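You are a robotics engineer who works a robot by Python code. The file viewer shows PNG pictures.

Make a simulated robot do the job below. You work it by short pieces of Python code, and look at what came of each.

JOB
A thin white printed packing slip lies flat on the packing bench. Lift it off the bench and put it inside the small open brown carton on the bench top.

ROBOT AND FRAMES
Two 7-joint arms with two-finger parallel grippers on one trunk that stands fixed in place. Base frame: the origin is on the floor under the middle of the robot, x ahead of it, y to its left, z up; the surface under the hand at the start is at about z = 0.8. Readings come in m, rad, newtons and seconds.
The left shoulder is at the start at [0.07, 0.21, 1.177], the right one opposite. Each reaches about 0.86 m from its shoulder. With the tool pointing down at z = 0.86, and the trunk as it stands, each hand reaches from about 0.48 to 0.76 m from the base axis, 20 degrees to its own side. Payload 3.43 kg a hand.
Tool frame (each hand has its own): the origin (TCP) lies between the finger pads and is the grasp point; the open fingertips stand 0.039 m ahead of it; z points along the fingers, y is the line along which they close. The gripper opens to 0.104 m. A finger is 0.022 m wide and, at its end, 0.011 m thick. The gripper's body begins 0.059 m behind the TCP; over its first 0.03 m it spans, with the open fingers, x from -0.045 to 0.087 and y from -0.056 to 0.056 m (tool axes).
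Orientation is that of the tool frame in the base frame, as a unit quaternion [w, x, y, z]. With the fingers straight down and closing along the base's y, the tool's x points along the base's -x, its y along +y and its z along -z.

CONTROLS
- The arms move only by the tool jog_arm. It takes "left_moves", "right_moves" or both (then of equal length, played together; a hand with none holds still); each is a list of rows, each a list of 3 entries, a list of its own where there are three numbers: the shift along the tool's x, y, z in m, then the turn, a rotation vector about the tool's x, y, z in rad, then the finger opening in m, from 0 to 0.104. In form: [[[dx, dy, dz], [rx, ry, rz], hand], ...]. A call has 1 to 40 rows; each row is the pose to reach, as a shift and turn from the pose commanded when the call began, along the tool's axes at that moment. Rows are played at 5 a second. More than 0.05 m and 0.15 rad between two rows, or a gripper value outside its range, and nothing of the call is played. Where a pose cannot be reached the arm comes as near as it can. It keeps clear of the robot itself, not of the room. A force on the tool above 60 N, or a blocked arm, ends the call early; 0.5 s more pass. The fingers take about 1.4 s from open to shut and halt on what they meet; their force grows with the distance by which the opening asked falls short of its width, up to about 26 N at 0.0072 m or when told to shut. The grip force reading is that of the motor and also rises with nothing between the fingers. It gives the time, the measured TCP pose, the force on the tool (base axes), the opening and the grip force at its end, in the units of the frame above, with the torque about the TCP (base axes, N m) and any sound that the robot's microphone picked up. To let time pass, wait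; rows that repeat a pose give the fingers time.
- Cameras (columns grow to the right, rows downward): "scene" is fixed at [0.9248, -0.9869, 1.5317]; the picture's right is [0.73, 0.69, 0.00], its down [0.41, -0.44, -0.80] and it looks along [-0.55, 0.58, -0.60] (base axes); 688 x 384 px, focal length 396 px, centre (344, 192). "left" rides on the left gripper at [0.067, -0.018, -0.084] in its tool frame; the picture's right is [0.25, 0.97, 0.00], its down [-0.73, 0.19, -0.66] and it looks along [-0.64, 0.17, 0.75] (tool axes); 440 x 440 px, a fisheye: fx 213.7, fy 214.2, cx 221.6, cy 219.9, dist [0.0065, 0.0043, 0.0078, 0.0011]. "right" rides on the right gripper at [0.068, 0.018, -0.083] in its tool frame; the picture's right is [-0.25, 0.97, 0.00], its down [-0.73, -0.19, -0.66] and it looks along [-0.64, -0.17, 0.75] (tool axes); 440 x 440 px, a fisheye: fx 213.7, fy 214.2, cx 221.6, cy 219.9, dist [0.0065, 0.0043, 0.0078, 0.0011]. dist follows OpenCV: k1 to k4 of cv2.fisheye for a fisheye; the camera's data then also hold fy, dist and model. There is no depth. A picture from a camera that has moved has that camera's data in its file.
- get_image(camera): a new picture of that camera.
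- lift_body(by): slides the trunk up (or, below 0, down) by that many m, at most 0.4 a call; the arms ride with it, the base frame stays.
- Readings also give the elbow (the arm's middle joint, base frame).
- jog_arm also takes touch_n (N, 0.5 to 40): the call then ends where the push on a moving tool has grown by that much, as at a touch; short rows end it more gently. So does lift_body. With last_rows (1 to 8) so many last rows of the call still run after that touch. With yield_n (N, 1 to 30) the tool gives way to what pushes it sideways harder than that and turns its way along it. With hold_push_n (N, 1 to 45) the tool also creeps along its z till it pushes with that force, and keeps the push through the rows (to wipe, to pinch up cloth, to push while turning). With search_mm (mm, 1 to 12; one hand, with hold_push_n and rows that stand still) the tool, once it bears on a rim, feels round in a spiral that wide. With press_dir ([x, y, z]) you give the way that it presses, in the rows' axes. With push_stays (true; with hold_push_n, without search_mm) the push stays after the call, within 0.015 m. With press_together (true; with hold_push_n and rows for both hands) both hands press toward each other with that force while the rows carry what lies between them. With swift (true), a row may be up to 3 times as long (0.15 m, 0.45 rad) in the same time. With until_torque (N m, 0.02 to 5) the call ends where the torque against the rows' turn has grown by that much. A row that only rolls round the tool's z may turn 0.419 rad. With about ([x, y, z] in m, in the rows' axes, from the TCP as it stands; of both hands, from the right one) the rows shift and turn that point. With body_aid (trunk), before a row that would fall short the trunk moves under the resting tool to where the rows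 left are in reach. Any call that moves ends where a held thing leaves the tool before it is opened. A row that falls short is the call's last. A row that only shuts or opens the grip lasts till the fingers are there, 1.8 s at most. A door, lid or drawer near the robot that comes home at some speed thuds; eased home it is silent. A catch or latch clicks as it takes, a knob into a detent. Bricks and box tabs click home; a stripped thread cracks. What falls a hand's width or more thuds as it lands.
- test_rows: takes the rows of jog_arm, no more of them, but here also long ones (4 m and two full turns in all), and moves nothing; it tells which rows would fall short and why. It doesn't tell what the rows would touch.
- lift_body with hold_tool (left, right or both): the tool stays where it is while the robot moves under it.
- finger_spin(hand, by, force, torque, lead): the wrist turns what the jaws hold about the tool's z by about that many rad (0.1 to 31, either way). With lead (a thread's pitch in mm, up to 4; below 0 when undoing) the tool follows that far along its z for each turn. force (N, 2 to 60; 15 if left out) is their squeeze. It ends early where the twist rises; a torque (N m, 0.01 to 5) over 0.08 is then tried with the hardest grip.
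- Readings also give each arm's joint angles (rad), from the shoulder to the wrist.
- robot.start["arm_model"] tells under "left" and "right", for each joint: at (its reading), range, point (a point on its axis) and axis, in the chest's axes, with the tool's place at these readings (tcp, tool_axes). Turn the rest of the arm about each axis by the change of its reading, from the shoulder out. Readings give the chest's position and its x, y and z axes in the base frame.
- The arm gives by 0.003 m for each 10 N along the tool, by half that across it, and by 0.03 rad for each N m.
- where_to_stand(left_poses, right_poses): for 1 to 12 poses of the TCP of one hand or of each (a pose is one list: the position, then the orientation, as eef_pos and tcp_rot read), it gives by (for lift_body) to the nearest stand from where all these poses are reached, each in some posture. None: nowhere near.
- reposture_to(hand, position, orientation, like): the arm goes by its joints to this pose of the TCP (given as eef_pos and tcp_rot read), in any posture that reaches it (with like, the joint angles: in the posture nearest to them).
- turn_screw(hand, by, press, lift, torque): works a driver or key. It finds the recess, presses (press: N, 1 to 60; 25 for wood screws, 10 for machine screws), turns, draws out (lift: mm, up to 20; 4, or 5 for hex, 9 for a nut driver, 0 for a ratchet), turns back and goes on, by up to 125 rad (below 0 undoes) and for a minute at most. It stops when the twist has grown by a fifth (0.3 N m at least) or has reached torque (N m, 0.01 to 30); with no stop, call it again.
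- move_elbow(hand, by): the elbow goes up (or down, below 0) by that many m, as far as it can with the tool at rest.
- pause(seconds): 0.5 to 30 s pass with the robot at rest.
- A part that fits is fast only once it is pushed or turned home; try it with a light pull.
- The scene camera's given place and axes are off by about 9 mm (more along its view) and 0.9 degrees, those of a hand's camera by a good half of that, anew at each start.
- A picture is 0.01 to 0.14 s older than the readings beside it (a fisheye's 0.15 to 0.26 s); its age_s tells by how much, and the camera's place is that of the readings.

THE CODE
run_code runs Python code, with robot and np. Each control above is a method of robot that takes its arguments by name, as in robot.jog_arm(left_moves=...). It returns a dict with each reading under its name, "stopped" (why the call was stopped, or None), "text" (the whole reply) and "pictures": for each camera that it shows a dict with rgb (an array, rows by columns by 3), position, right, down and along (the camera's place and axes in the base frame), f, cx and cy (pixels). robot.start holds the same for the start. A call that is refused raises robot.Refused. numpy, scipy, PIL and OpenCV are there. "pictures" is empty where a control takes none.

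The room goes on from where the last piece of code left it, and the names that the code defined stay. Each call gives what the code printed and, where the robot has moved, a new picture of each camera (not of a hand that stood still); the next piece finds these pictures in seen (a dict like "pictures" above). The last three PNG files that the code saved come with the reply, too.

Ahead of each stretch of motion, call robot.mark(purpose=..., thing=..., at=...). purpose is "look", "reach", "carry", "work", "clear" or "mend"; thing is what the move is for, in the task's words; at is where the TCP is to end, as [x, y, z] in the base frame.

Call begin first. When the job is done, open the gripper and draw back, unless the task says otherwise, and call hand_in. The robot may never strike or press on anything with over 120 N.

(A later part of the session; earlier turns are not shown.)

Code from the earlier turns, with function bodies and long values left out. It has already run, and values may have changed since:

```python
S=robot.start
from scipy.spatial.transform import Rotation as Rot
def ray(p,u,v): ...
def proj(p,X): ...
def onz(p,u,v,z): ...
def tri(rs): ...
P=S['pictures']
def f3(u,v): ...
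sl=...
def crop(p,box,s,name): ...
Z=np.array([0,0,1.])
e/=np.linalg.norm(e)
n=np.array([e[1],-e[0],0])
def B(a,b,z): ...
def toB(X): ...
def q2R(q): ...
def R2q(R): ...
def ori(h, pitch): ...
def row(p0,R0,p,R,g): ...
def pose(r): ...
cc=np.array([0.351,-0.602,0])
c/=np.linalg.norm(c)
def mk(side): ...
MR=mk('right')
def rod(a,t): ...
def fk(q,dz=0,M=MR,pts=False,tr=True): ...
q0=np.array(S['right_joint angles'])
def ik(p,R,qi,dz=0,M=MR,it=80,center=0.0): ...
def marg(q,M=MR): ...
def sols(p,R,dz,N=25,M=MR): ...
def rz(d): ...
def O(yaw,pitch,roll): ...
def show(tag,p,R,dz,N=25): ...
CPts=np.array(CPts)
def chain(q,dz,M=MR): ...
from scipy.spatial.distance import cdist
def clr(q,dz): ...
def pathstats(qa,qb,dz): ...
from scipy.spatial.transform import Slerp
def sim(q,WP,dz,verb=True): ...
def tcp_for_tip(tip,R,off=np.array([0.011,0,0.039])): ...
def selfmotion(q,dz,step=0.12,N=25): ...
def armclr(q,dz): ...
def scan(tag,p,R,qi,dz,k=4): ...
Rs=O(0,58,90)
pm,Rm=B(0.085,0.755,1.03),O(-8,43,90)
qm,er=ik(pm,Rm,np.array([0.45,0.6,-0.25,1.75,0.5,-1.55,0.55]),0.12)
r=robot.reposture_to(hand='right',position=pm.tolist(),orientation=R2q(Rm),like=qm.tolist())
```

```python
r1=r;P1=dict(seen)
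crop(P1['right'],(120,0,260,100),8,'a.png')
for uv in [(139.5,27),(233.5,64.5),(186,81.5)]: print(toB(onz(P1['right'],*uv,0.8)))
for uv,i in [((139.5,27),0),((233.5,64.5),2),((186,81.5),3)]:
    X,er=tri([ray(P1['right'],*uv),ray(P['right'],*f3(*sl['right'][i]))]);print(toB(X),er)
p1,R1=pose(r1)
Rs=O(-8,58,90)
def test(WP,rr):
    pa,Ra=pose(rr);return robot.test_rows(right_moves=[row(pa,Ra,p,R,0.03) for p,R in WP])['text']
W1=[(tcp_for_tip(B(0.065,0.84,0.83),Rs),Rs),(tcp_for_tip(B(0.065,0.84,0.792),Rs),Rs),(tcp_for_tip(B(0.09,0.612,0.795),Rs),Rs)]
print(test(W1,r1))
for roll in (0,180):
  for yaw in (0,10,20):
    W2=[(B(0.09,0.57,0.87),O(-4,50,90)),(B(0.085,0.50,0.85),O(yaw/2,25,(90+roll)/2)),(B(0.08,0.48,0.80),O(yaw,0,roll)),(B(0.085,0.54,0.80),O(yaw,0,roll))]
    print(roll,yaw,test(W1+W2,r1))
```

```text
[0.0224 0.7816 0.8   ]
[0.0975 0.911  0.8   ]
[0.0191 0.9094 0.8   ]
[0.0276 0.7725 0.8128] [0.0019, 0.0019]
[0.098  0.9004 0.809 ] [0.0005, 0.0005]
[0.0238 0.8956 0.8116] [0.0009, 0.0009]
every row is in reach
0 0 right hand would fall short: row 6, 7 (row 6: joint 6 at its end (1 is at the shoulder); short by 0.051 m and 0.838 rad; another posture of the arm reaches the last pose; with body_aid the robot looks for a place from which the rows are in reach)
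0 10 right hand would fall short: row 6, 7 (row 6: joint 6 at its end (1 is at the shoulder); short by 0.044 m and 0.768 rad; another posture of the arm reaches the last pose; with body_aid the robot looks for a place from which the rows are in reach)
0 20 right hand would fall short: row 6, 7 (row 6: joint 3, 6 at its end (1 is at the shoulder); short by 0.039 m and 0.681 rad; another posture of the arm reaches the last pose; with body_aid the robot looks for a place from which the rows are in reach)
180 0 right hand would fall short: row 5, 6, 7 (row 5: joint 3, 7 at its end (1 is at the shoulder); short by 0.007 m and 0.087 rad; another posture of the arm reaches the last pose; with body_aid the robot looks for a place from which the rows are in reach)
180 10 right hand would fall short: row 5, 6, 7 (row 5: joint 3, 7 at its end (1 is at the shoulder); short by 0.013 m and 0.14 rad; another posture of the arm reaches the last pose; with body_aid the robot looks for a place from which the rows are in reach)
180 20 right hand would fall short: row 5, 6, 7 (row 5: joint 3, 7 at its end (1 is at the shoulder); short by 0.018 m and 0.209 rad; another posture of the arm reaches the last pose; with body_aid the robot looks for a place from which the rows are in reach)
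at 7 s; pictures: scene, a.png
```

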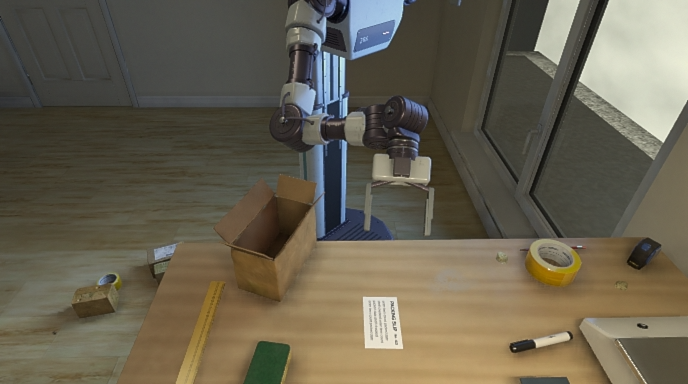

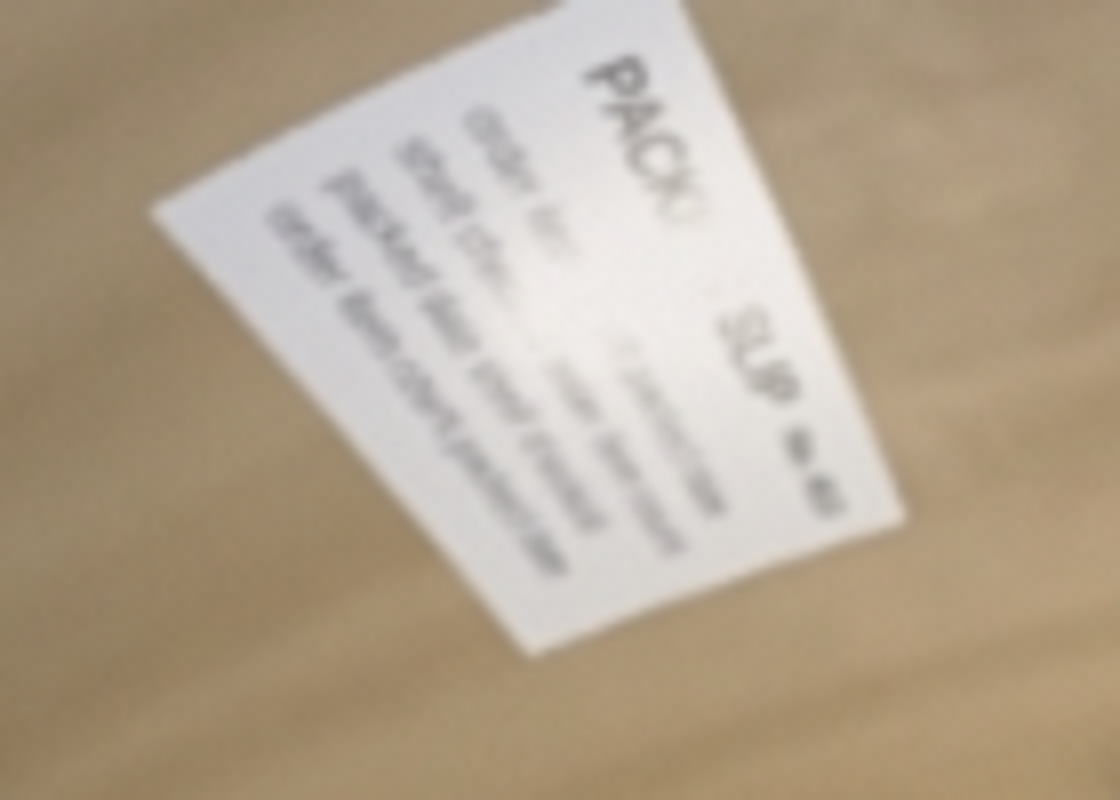

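```python
from scipy.interpolate import CubicSpline
from scipy.spatial.transform import RotationSpline
def path(pa,Ra,WP,step=0.035,rstep=0.12):
    ps=np.array([pa]+[w[0] for w in WP]);Rr=Rot.from_matrix([Ra]+[w[1] for w in WP])
    d=[max(np.linalg.norm(ps[i+1]-ps[i])/step,(Rr[i].inv()*Rr[i+1]).magnitude()/rstep,1e-3) for i in range(len(WP))]
    t=np.r_[0,np.cumsum(d)];N=int(np.ceil(t[-1]*1.25))+1
    u=np.linspace(0,1,N+1)[1:];s=(0.5*u+0.5*(3*u**2-2*u**3))*t[-1]
    return list(zip(CubicSpline(t,ps,bc_type='natural')(s),RotationSpline(t,Rr)(s).as_matrix()))
def rows(rr,WP,g,**k):
    pa,Ra=pose(rr);L=path(pa,Ra,WP,**k);return [row(pa,Ra,p,R,g) for p,R in L]
def rep(r):
    p,R=pose(r)
    print('stopped',r['stopped'],'t',r['time'],'tcpB',toB(p),'tipB',toB(p+R@np.array([0.011,0,0.039])),'\nF',r['right_force'],'M',r['right_moment'],'grip',r['right_grip_width'],r['right_grasp_force'],'\nq',r['right_joint angles'],'elbow',r['right_elbow'],'chest',r['chest position'])
    print({k:v for k,v in r.items() if k not in S})
ph=tcp_for_tip(B(0.062,0.842,0.828),Rs)
robot.mark(purpose="reach",thing="packing slip",at=ph.tolist())
r=robot.jog_arm(right_moves=rows(r1,[(ph,Rs)],0.002));rep(r)
```

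```text
stopped None t 9.3 tcpB [0.0598 0.832  0.8666] tipB [0.0582 0.843  0.8276] 
F [0.0, -0.1, 0.2] M [0.03, 0.0, -0.03] grip 0.0 25.3 
q [0.616, 0.4, 0.112, 0.949, 0.194, -1.171, 0.461] elbow [0.2828, -0.3508, 1.05] chest [0.0042, -0.0032, 1.2959]
{"right joints allow a turn about the tool's z of": [5.061, -5.934]}
at 9 s; pictures: scene, right
```

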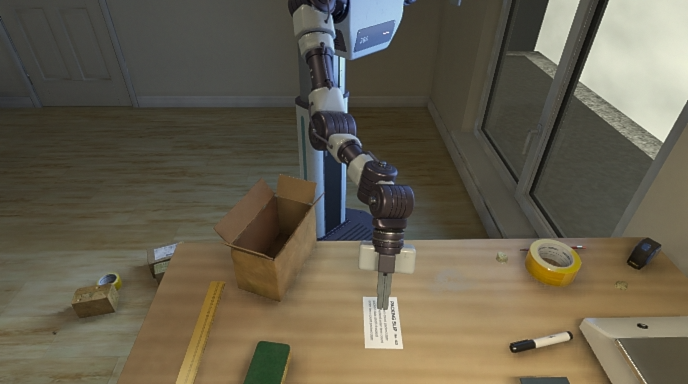

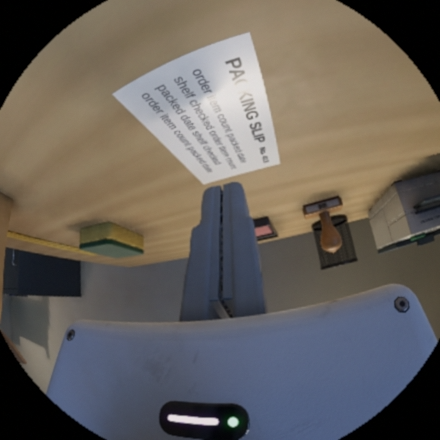

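```python
r2=r;P2=dict(seen)
uv2=[(112.5,94),(249,32),(280.5,164.5),(203,184)]
for i,uv in enumerate(uv2):
    X,er=tri([ray(P2['right'],*uv),ray(P['right'],*f3(*sl['right'][i]))]);print(toB(onz(P2['right'],*uv,0.8)),toB(X),er)
pa,Ra=pose(r2);print(Rot.from_matrix(Rs.T@Ra).as_rotvec(),Ra[:,1])
d=np.array([0,0,-0.036])+0.003*e
robot.mark(purpose="reach",thing="packing slip",at=(pa+d*0.8).tolist())
r=robot.jog_arm(right_moves=[[(Rs.T@d*s).tolist(),[0,0,0],0.002] for s in np.r_[0.14,0.28,0.4,np.linspace(0.5,1,11)]],touch_n=2.5);rep(r)
```

```text
[0.0229 0.781  0.8   ] [0.0287 0.775  0.8079] [0.0021, 0.0021]
[0.1006 0.7826 0.8   ] [0.0989 0.7727 0.8161] [0.002, 0.002]
[0.0979 0.9158 0.8   ] [0.0973 0.8995 0.8093] [0.0002, 0.0002]
[0.0191 0.9109 0.8   ] [0.0244 0.8976 0.8076] [0.0, 0.0]
[-0.0003  0.005  -0.0029] [ 0.8013  0.5982 -0.0012]
stopped None t 13.1 tcpB [0.0643 0.8296 0.8297] tipB [0.0627 0.8406 0.7907] 
F [0.1, 0.0, -0.4] M [0.03, -0.02, 0.01] grip 0.0 25.9 
q [0.641, 0.377, 0.099, 0.796, 0.192, -1.037, 0.483] elbow [0.2903, -0.3423, 1.0505] chest [0.0042, -0.0031, 1.2959]
{"right joints allow a turn about the tool's z of": [5.061, -6.109]}
at 13 s; pictures: scene, right
```

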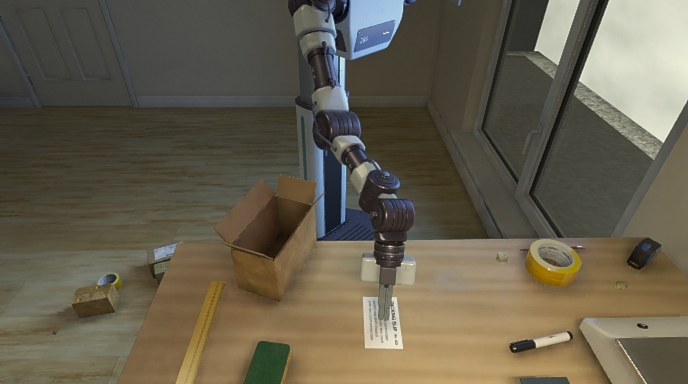

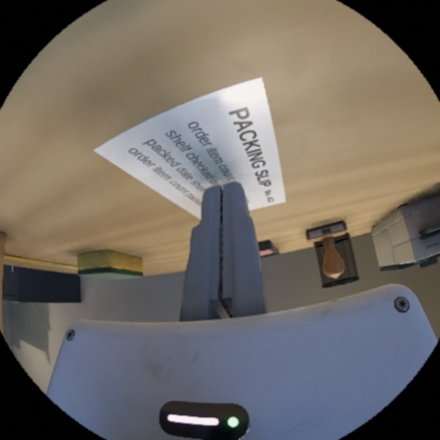

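```python
r3=r;P3=dict(seen)
uv3=[(94,150.5),(262,77),(285.5,201)]
for i,uv in enumerate(uv3):
    X,er=tri([ray(P3['right'],*uv),ray(P2['right'],*uv2[i])]);print(toB(onz(P3['right'],*uv,0.8)),toB(onz(P3['right'],*uv,0.79)),toB(X),er)
pa,Ra=pose(r3)
for o in ([0.011,0,0.039],[0.011,0,0.03],[0,0,0.039],[0.011,0,0.02]): print(o,proj(P3['right'],pa+Ra@np.array(o)),proj(P3['scene'],pa+Ra@np.array(o)))
for o in ([0.011,0.052,0.039],[0.011,-0.052,0.039],[-0.011,0.052,0.039],[-0.011,-0.052,0.039]): print(o,proj(P3['right'],pa+Ra@np.array(o)))
crop(P3['right'],(170,140,290,260),8,'a.png');crop(P3['scene'],(340,240,430,365),9,'b.png')
```

```text
[0.0216 0.7813 0.8   ] [0.0103 0.7888 0.79  ] [0.0243 0.7798 0.8023] [0.0002, 0.0002]
[0.1016 0.7827 0.8   ] [0.1026 0.7904 0.79  ] [0.1011 0.7825 0.8002] [0.0005, 0.0005]
[0.0984 0.916  0.8   ] [0.0988 0.944  0.79  ] [0.0981 0.9157 0.8   ] [0.0003, 0.0003]
[0.011, 0, 0.039] [216.6396 161.8783] [384.0144 323.398 ]
[0.011, 0, 0.03] [216.3432 168.4204] [384.3127 319.3809]
[0, 0, 0.039] [221.1065 176.5747] [384.0253 325.5473]
[0.011, 0, 0.02] [215.9736 176.7221] [384.6449 314.9081]
[0.011, 0.052, 0.039] [297.7134 145.4174]
[0.011, -0.052, 0.039] [143.8843 181.5987]
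[-0.011, 0.052, 0.039] [299.8479 175.2541]
[-0.011, -0.052, 0.039] [156.8298 206.0515]
at 13 s; pictures: a.png, b.png
```

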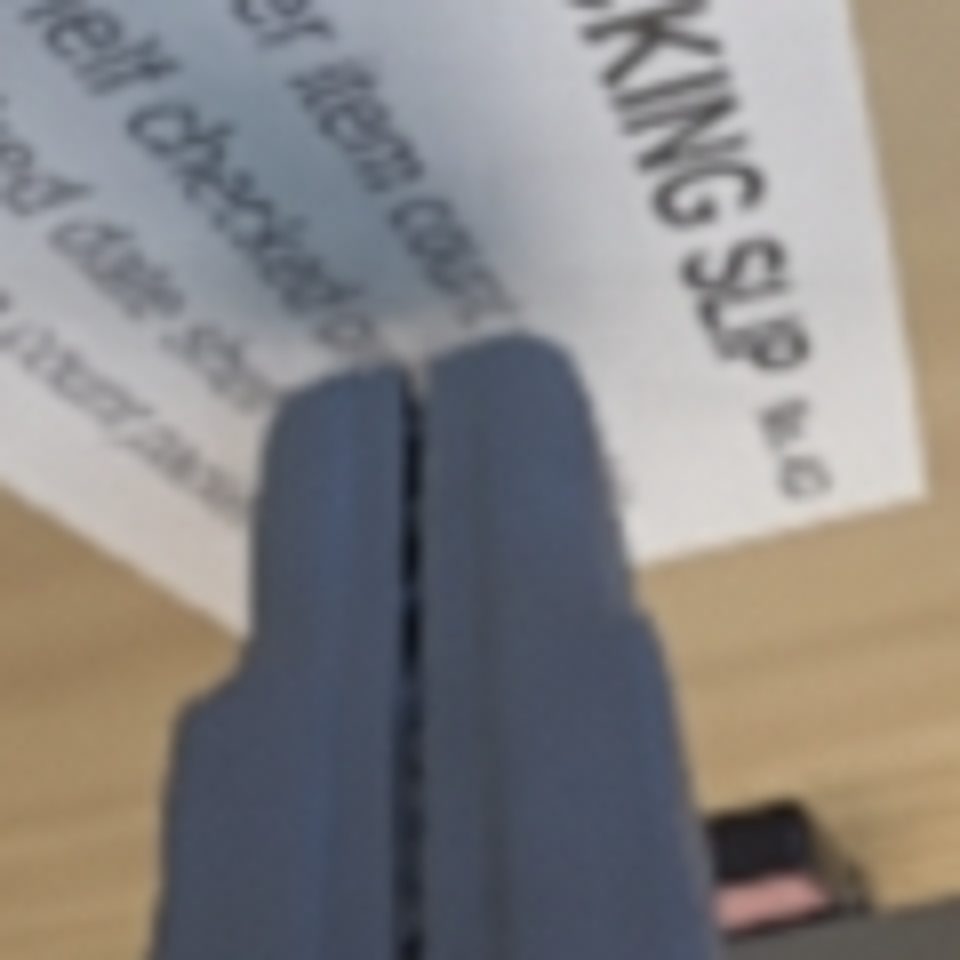

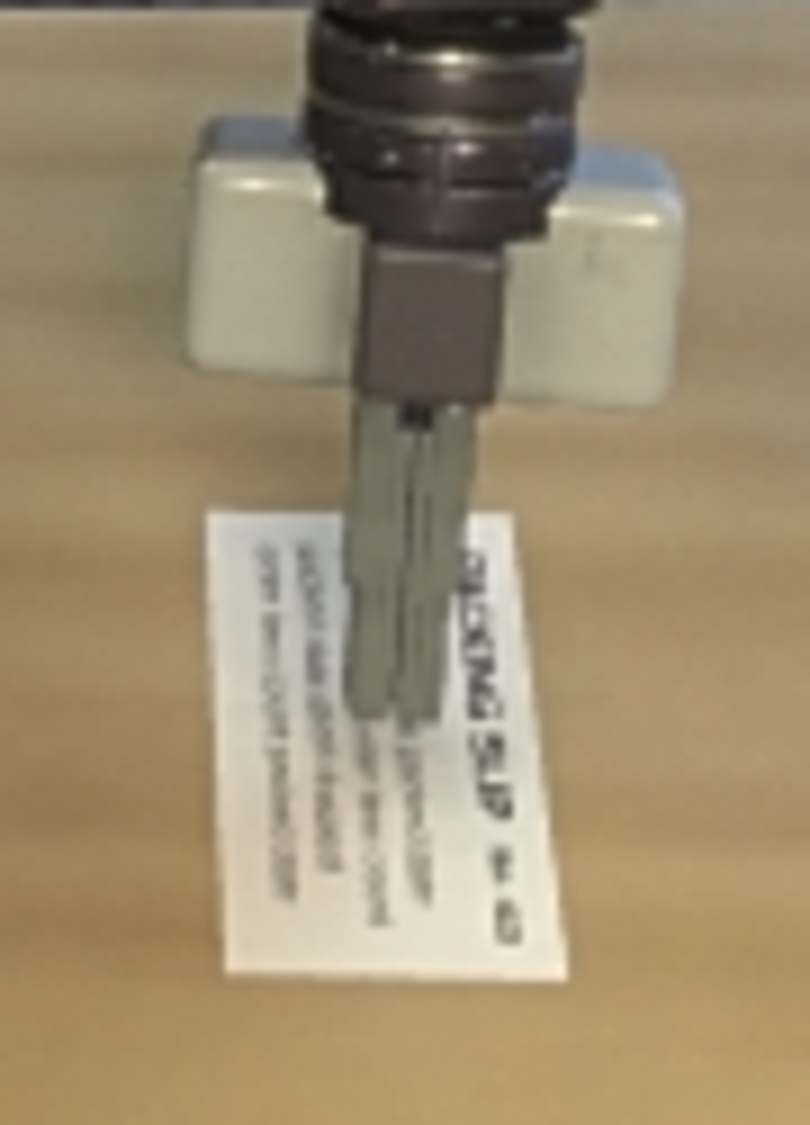

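```python
TIP=np.array([0.011,0,0.02])
def rep(r):
    p,R=pose(r)
    print('stopped',r['stopped'],'t',r['time'],'tcpB',toB(p),'tipB',toB(p+R@TIP),'\nF',r['right_force'],'M',r['right_moment'],'grip',r['right_grip_width'],r['right_grasp_force'],'\nq',r['right_joint angles'],'elbow',r['right_elbow'],'chest',r['chest position'])
    print({k:v for k,v in r.items() if k not in S})
d=np.array([0,0,-0.018])
robot.mark(purpose="reach",thing="packing slip",at=(pa+d*0.45+0.008*n).tolist())
r=robot.jog_arm(right_moves=[[(Rs.T@(d*s+0.008*n*min(1,s*4))).tolist(),[0,0,0],0.002] for s in np.linspace(0,1,10)[1:]],touch_n=2.5);rep(r)
```

```text
stopped stopped in row 6 (right hand): the force on the tool changed by as much as was asked; the commanded pose now lies on the row's line, as far along as the tool got t 14.8 tcpB [0.0652 0.8385 0.824 ] tipB [0.065  0.8396 0.8012] 
F [-1.0, 0.0, 1.1] M [-0.01, -0.03, 0.0] grip 0.0 21.1 
q [0.684, 0.382, 0.094, 0.696, 0.178, -0.977, 0.489] elbow [0.301, -0.3453, 1.061] chest [0.005, -0.0027, 1.2968]
{"right joints allow a turn about the tool's z of": [5.061, -5.934], 'stopped in row 6 (right hand)': "the force on the tool changed by as much as was asked; the commanded pose now lies on the row's line, as far along as the tool got"}
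at 15 s; pictures: scene, right
```

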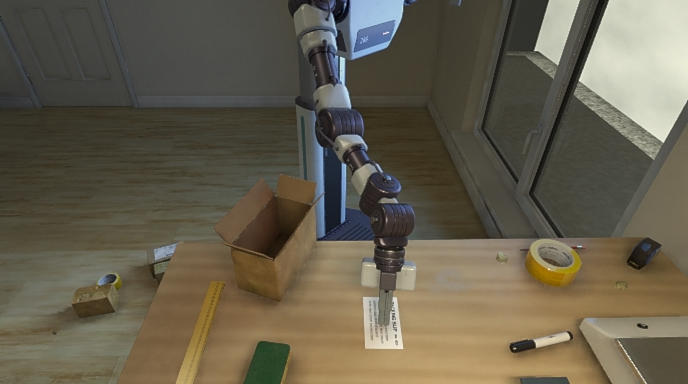

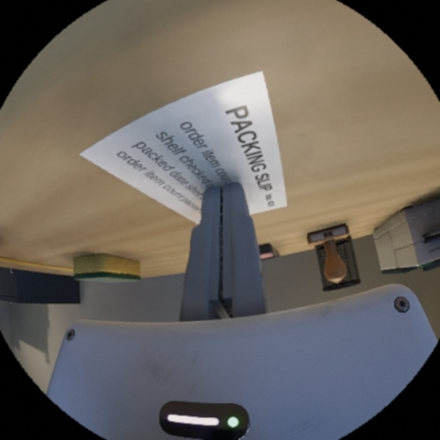

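```python
r4=r;P4=dict(seen)
pa,Ra=pose(r4)
Dtot=-0.23*n+0.012*e
sim(np.array(r4['right_joint angles']),[('slid',pa+Dtot,Rs)],0.12)
robot.mark(purpose="work",thing="packing slip",at=(pa+Dtot).tolist())
d=Dtot*0.2
r=robot.jog_arm(right_moves=[[(Rs.T@(d*s)).tolist(),[0,0,0],0.002] for s in [0,0.05,0.2,0.45,0.72,1]],hold_push_n=4,press_dir=(Rs.T@-Z).tolist());rep(r)
```

```text
slid [ 0.14  0.48 -0.43  1.7   0.69 -1.49  0.68] err 0.0001 clr 0.104 marg 0.52 elbow [ 0.14 -0.36  0.98]
stopped None t 16.5 tcpB [0.0669 0.7917 0.823 ] tipB [0.0668 0.793  0.8002] 
F [0.3, -0.3, 3.8] M [-0.04, -0.01, 0.03] grip 0.0 20.6 
q [0.499, 0.344, 0.089, 1.025, 0.255, -1.129, 0.482] elbow [0.2556, -0.3348, 1.0195] chest [0.0045, -0.0021, 1.2971]
{"right joints allow a turn about the tool's z of": [5.061, -6.109]}
at 16 s; pictures: scene, right
```

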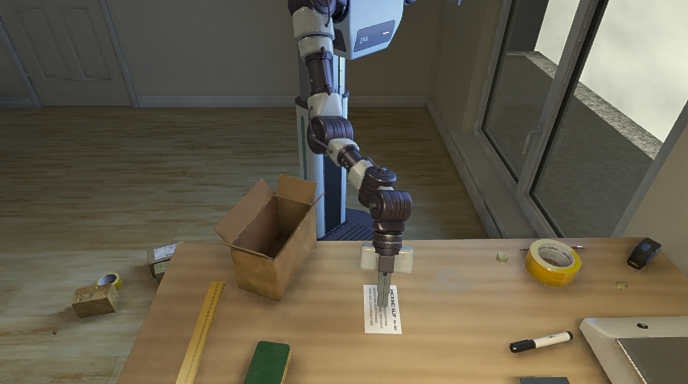

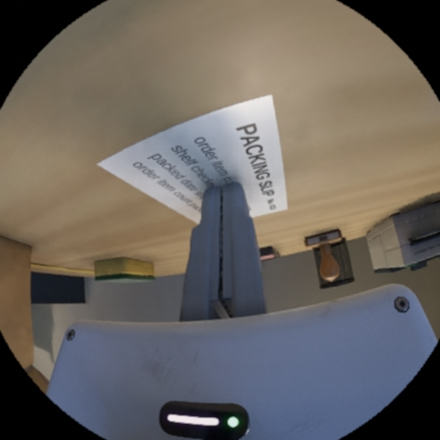

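```python
r5=r;P5=dict(seen)
for PP_,uvs in ((P4,[(80,154),(263,71),(287.5,206)]),(P5,[(97,163),(272.5,95),(287.5,209)])):
    print([toB(onz(PP_['right'],*uv,0.8)) for uv in uvs])
crop(P5['scene'],(340,220,430,365),9,'b.png')
for uv in [(363,285),(396,285),(402,334),(365,333)]: print(toB(onz(P['scene'],*uv,0.8)))
for uv in sl['scene']: print(toB(onz(P['scene'],*f3(*uv),0.8)))
```

```text
[array([0.0207, 0.7814, 0.8   ]), array([0.1014, 0.7831, 0.8   ]), array([0.0984, 0.9201, 0.8   ])]
[array([0.0255, 0.7451, 0.8   ]), array([0.1055, 0.7482, 0.8   ]), array([0.1012, 0.8835, 0.8   ])]
[0.0229 0.7423 0.8   ]
[0.1001 0.744  0.8   ]
[0.0964 0.8732 0.8   ]
[0.0195 0.8692 0.8   ]
[0.0202 0.775  0.8   ]
[0.0967 0.7775 0.8   ]
[0.0931 0.9064 0.8   ]
[0.0174 0.9026 0.8   ]
at 16 s; pictures: b.png
```

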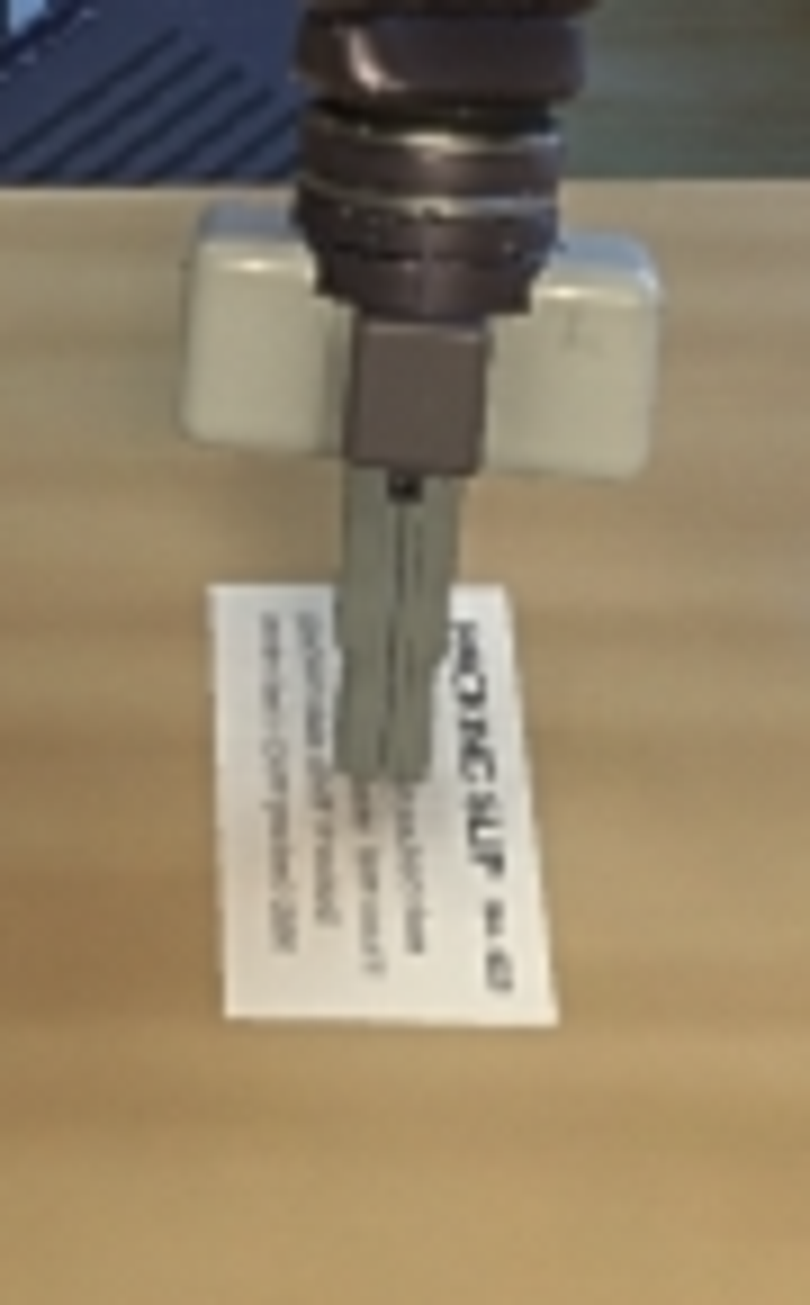

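```python
pa,Ra=pose(r5)
d=-0.145*n+0.008*e
u=np.linspace(0,1,20);ss=0.5*u+0.5*(3*u**2-2*u**3)
r=robot.jog_arm(right_moves=[[(Rs.T@(d*s)).tolist(),[0,0,0],0.002] for s in ss],hold_push_n=7,press_dir=(Rs.T@-Z).tolist());rep(r)
```

```text
stopped None t 20.9 tcpB [0.0747 0.6468 0.8231] tipB [0.0746 0.6481 0.8003] 
F [2.7, -1.7, 6.7] M [-0.04, -0.05, 0.0] grip 0.0 20.7 
q [0.162, 0.405, -0.253, 1.611, 0.599, -1.419, 0.583] elbow [0.1505, -0.3421, 0.9788] chest [0.0022, -0.0017, 1.297]
{"right joints allow a turn about the tool's z of": [2.967, -6.283]}
at 21 s; pictures: scene, right
```

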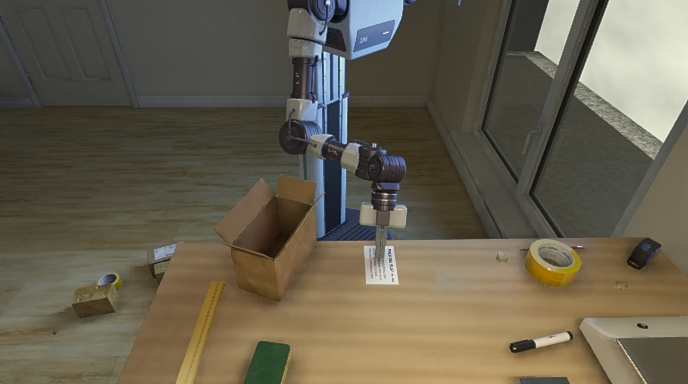

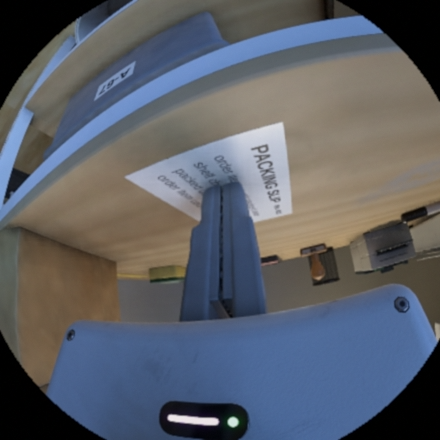

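```python
r6=r;P6=dict(seen)
print([toB(onz(P6['right'],*uv,0.8)) for uv in [(124,177.5),(283,122.5),(292,213)]])
crop(P6['right'],(80,0,360,250),4,'a.png');crop(P6['scene'],(340,200,430,300),10,'b.png')
print([toB(onz(P6['right'],*uv,0.8)) for uv in [(120,134),(200,88),(280,62),(350,50)]])
for uv in [(363.5,245.5),(394,245.5),(398.5,284),(365.5,284),(380,240)]: print(toB(onz(P['scene'],*uv,0.8)))
```

```text
[array([0.0334, 0.617 , 0.8   ]), array([0.1148, 0.6186, 0.8   ]), array([0.1121, 0.7538, 0.8   ])]
[array([0.0553, 0.5912, 0.8   ]), array([0.0912, 0.5886, 0.8   ]), array([0.1177, 0.5887, 0.8   ]), array([0.1419, 0.5892, 0.8   ])]
[0.0319 0.6121 0.8   ]
[0.1113 0.6137 0.8   ]
[0.1064 0.7411 0.8   ]
[0.0289 0.7395 0.8   ]
[0.0768 0.5925 0.8   ]
at 21 s; pictures: a.png, b.png
```

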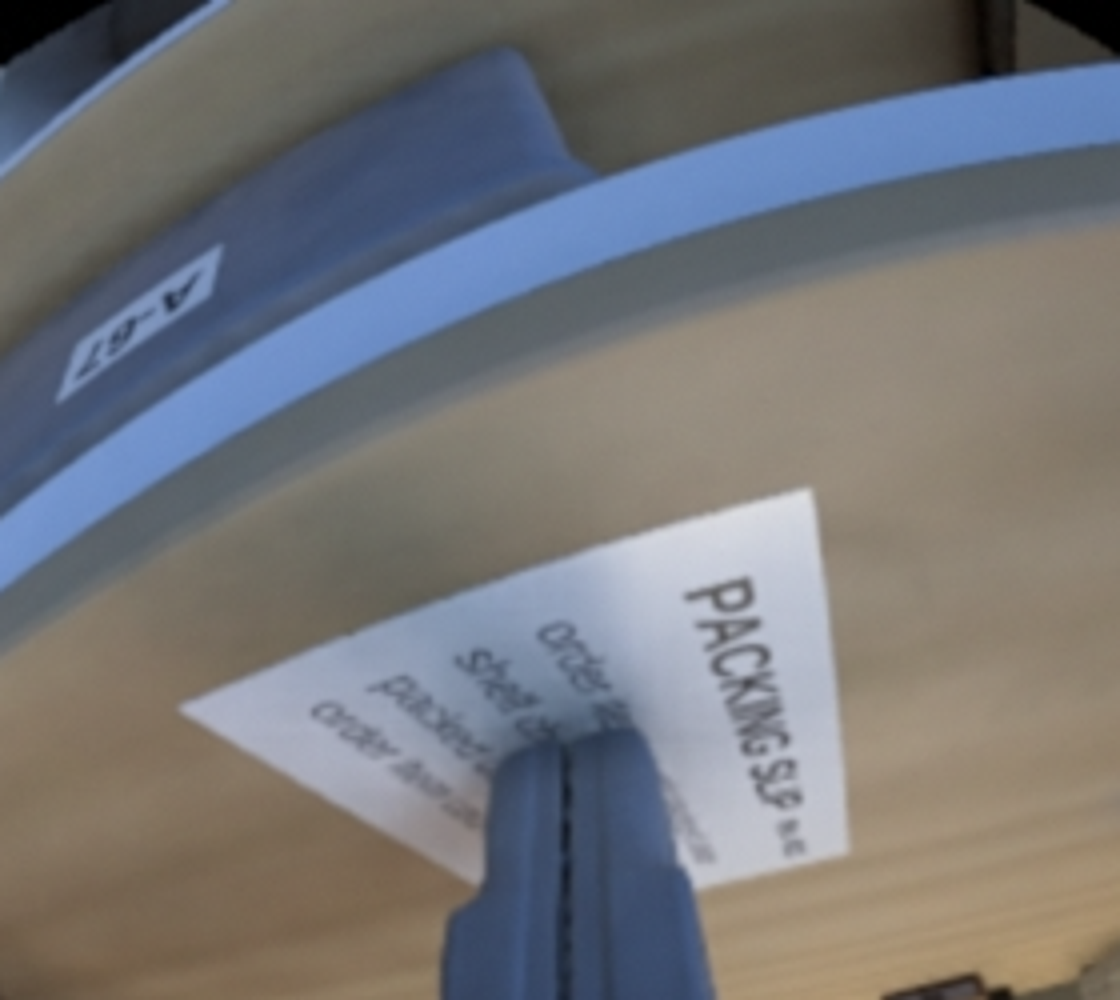

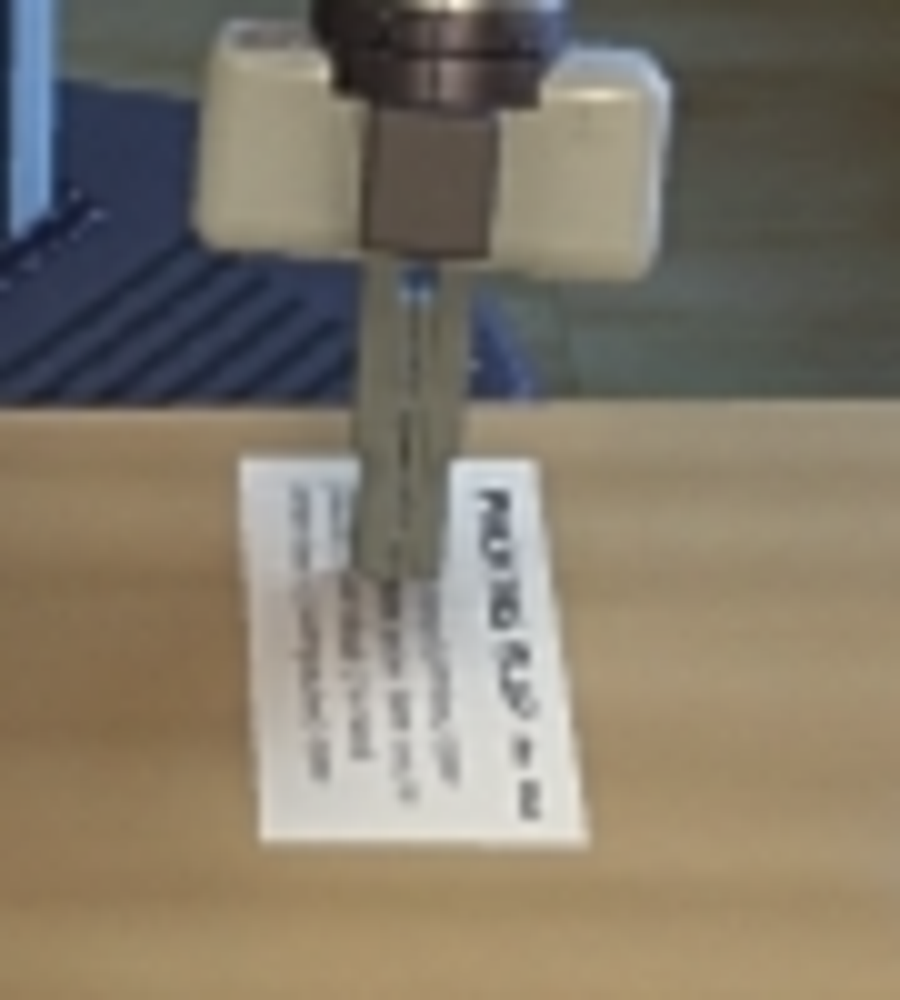

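```python
pa,Ra=pose(r6)
robot.mark(purpose="reach",thing="packing slip",at=(pa+0.05*n).tolist())
hop=[(0,0.005),(0.006,0.010),(0.025,0.012),(0.044,0.009),(0.05,0.004),(0.05,0.0015)]
r=robot.jog_arm(right_moves=[[(Rs.T@(a*n+b*Z)).tolist(),[0,0,0],0.002] for a,b in hop]);rep(r)
def slipbox(p,box=(345,215,420,300)):
    im=p['rgb'].astype(int)[box[1]:box[3],box[0]:box[2]];m=(im[...,2]>150)&(im[...,0]>140)
    ys,xs=np.nonzero(m);return xs.min()+box[0],xs.max()+box[0],ys.min()+box[1],ys.max()+box[1]
print(slipbox(P6['scene']))
sb=slipbox(robot.get_image(camera='scene')['pictures']['scene']);print(sb)
if abs(sb[3]-slipbox(P6['scene'])[3])<=1:
    pa,Ra=pose(r);d=-0.071*n
    robot.mark(purpose="work",thing="packing slip",at=(pa+d).tolist())
    u=np.linspace(0,1,12);ss=np.r_[0,0.5*u+0.5*(3*u**2-2*u**3)]
    r=robot.jog_arm(right_moves=[[(Rs.T@(d*s)).tolist(),[0,0,0],0.002] for s in ss],hold_push_n=7,press_dir=(Rs.T@-Z).tolist());rep(r)
```

```text
stopped None t 22.3 tcpB [0.0753 0.6949 0.8235] tipB [0.0752 0.696  0.8007] 
F [0.3, 0.2, 3.0] M [-0.01, 0.01, 0.01] grip 0.0 20.9 
q [0.255, 0.34, -0.089, 1.447, 0.478, -1.337, 0.506] elbow [0.1838, -0.325, 0.9804] chest [0.0026, -0.0018, 1.2971]
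{"right joints allow a turn about the tool's z of": [4.014, -6.283]}
(np.int64(364), np.int64(405), np.int64(215), np.int64(284))
(np.int64(364), np.int64(409), np.int64(218), np.int64(283))
stopped None t 25.4 tcpB [0.0753 0.6244 0.8237] tipB [0.0751 0.6257 0.8009] 
F [2.1, -2.5, 7.8] M [-0.11, -0.02, 0.01] grip 0.0 20.3 
q [0.14, 0.445, -0.347, 1.669, 0.675, -1.456, 0.613] elbow [0.1424, -0.3548, 0.9788] chest [0.0022, -0.0016, 1.2971]
{"right joints allow a turn about the tool's z of": [3.142, -6.109]}
at 25 s; pictures: scene, right
```

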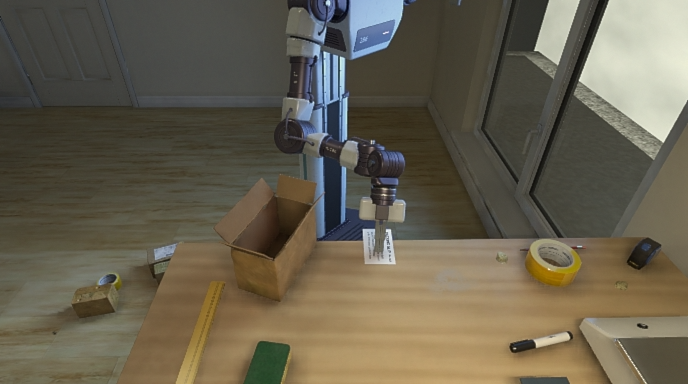

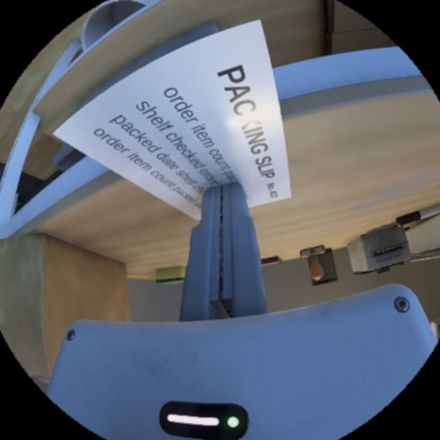

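```python
r7=r;P7=dict(seen)
print([toB(onz(P7['right'],*uv,0.8)) for uv in [(53,133),(260.5,20),(290.5,197)]])
print('edge',[toB(onz(P7['right'],*uv,0.8)) for uv in [(284,119),(350,102),(110,183)]])
for uv in [(362,229),(392,229),(395.5,263.5),(364,263.5),(380,240)]: print(toB(onz(P['scene'],*uv,0.8)))
crop(P7['scene'],(340,200,430,300),10,'b.png');crop(P7['right'],(40,0,380,250),4,'a.png')
q7_=np.array(r7['right_joint angles']);pa,Ra=pose(r7)
print('fk err',fk(q7_,0.12)[0]-pa)
def handpts(p,R,g=0.05):
    L=[[x,y,0.02+0.18*g] for x in(-.011,.011) for y in (-g/2-.011,g/2+.011)]+[[x,y,z] for x in(-.011,.011) for y in (-g/2-.015,g/2+.015) for z in (0,-0.03)]+[[x,y,z] for x in (-.045,0,.045,.087) for y in(-.056,0,.056) for z in (-.059,-0.11)]
    return p+np.array(L)@R.T
def boxd(Pn,lo,hi):
    Q=np.c_[Pn@e,Pn@n,Pn[:,2]];return np.linalg.norm(np.maximum(0,np.maximum(np.array(lo)-Q,Q-np.array(hi))),axis=1).min()
def handclr(p,R,g=0.05):
    H=handpts(p,R,g);return boxd(H,[0.033,0.548,0.8],[0.114,0.68,0.801]),boxd(H,[-0.5,0.589,0.72],[0.8,1.2,0.8])
for roll in (0,180):
  for yaw in (0,12):
    for q2 in (-0.1,0.1):
      qa,_=ik(B(0.075,0.60,0.865),Rs,q7_,0.12)
      qb,er=ik(B(0.073,0.55,0.802)-0.055*(rz(yaw)@n),O(yaw,0,roll),np.array([-0.2,q2,-0.3-q2*2,1.3,0.9+q2*2,0.35,1.9 if roll else -1.25]),0.12)
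      print(roll,yaw,qa.round(2),qb.round(2),round(marg(qb),2),pathstats(qa,qb,0.12),np.min([handclr(*fk(qa+(qb-qa)*s,0.12)) for s in np.linspace(0,1,21)],0))
      WP=[fk(qa+(qb-qa)*s,0.12) for s in np.linspace(0,1,9)]
      print(np.array([toB(w[0]) for w in WP[::2]]).round(3).tolist())
      print('   ',test(WP,r7))
```

```text
[array([0.0364, 0.5527, 0.8   ]), array([0.1154, 0.5539, 0.8   ]), array([0.113 , 0.6874, 0.8   ])]
edge [array([0.1157, 0.5968, 0.8   ]), array([0.1449, 0.5953, 0.8   ]), array([0.0248, 0.5964, 0.8   ])]
[0.0316 0.5484 0.8   ]
[0.1136 0.5502 0.8   ]
[0.1074 0.6765 0.8   ]
[0.0294 0.6749 0.8   ]
[0.0768 0.5925 0.8   ]
fk err [-0.0018 -0.0001  0.0016]
0 0 [ 0.19  0.61 -0.56  1.84  0.78 -1.65  0.72] [-0.21 -0.2  -0.07  1.35  0.91  0.44 -1.38] 0.2 (np.float64(0.065), np.float64(0.0), array([0.154, 0.38 ]), np.float64(0.204)) [0.0083 0.    ]
[[0.075, 0.6, 0.865], [0.117, 0.616, 0.838], [0.122, 0.609, 0.82], [0.101, 0.57, 0.807], [0.073, 0.495, 0.802]]
    every row is in reach
0 0 [ 0.19  0.61 -0.56  1.84  0.78 -1.65  0.72] [-0.16 -0.06 -0.36  1.26  1.21  0.27 -1.2 ] 0.25 (np.float64(0.061), np.float64(0.006), array([0.154, 0.38 ]), np.float64(0.191)) [0. 0.]
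[[0.075, 0.6, 0.865], [0.104, 0.613, 0.828], [0.104, 0.603, 0.805], [0.087, 0.565, 0.796], [0.073, 0.495, 0.802]]
    every row is in reach
0 12 [ 0.19  0.61 -0.56  1.84  0.78 -1.65  0.72] [-0.33 -0.05 -0.13  1.45  0.76  0.39 -1.34] 0.35 (np.float64(0.06), np.float64(0.001), array([0.154, 0.38 ]), np.float64(0.189)) [0.0055 0.    ]
[[0.075, 0.6, 0.865], [0.108, 0.61, 0.833], [0.113, 0.598, 0.813], [0.094, 0.562, 0.803], [0.062, 0.496, 0.802]]
    every row is in reach
0 12 [ 0.19  0.61 -0.56  1.84  0.78 -1.65  0.72] [-0.26  0.11 -0.44  1.38  1.09  0.25 -1.16] 0.38 (np.float64(0.056), np.float64(0.006), array([0.154, 0.38 ]), np.float64(0.179)) [0. 0.]
[[0.075, 0.6, 0.865], [0.095, 0.608, 0.826], [0.094, 0.596, 0.803], [0.08, 0.56, 0.796], [0.062, 0.496, 0.802]]
    every row is in reach
180 0 [ 0.19  0.61 -0.56  1.84  0.78 -1.65  0.72] [-0.21 -0.2  -0.07  1.34  0.91  0.44  1.76] 0.2 (np.float64(0.065), np.float64(0.0), array([0.154, 0.38 ]), np.float64(0.203)) [0. 0.]
[[0.075, 0.6, 0.865], [0.117, 0.616, 0.838], [0.122, 0.609, 0.82], [0.101, 0.57, 0.807], [0.073, 0.495, 0.802]]
    every row is in reach
180 0 [ 0.19  0.61 -0.56  1.84  0.78 -1.65  0.72] [-0.16 -0.06 -0.36  1.26  1.21  0.27  1.94] 0.25 (np.float64(0.061), np.float64(0.006), array([0.154, 0.38 ]), np.float64(0.191)) [0. 0.]
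[[0.075, 0.6, 0.865], [0.104, 0.612, 0.828], [0.104, 0.603, 0.805], [0.087, 0.565, 0.796], [0.073, 0.495, 0.802]]
    every row is in reach
180 12 [ 0.19  0.61 -0.56  1.84  0.78 -1.65  0.72] [-0.33 -0.05 -0.14  1.45  0.76  0.39  1.8 ] 0.35 (np.float64(0.06), np.float64(0.001), array([0.154, 0.38 ]), np.float64(0.189)) [0.0003 0.    ]
[[0.075, 0.6, 0.865], [0.108, 0.61, 0.833], [0.113, 0.598, 0.813], [0.094, 0.562, 0.803], [0.062, 0.496, 0.802]]
    every row is in reach
180 12 [ 0.19  0.61 -0.56  1.84  0.78 -1.65  0.72] [-0.26  0.11 -0.44  1.38  1.09  0.24  1.98] 0.37 (np.float64(0.056), np.float64(0.006), array([0.154, 0.38 ]), np.float64(0.179)) [0.0001 0.    ]
[[0.075, 0.6, 0.865], [0.095, 0.608, 0.826], [0.094, 0.596, 0.803], [0.079, 0.56, 0.796], [0.062, 0.496, 0.802]]
    every row is in reach
at 25 s; pictures: scene, b.png, a.png
```

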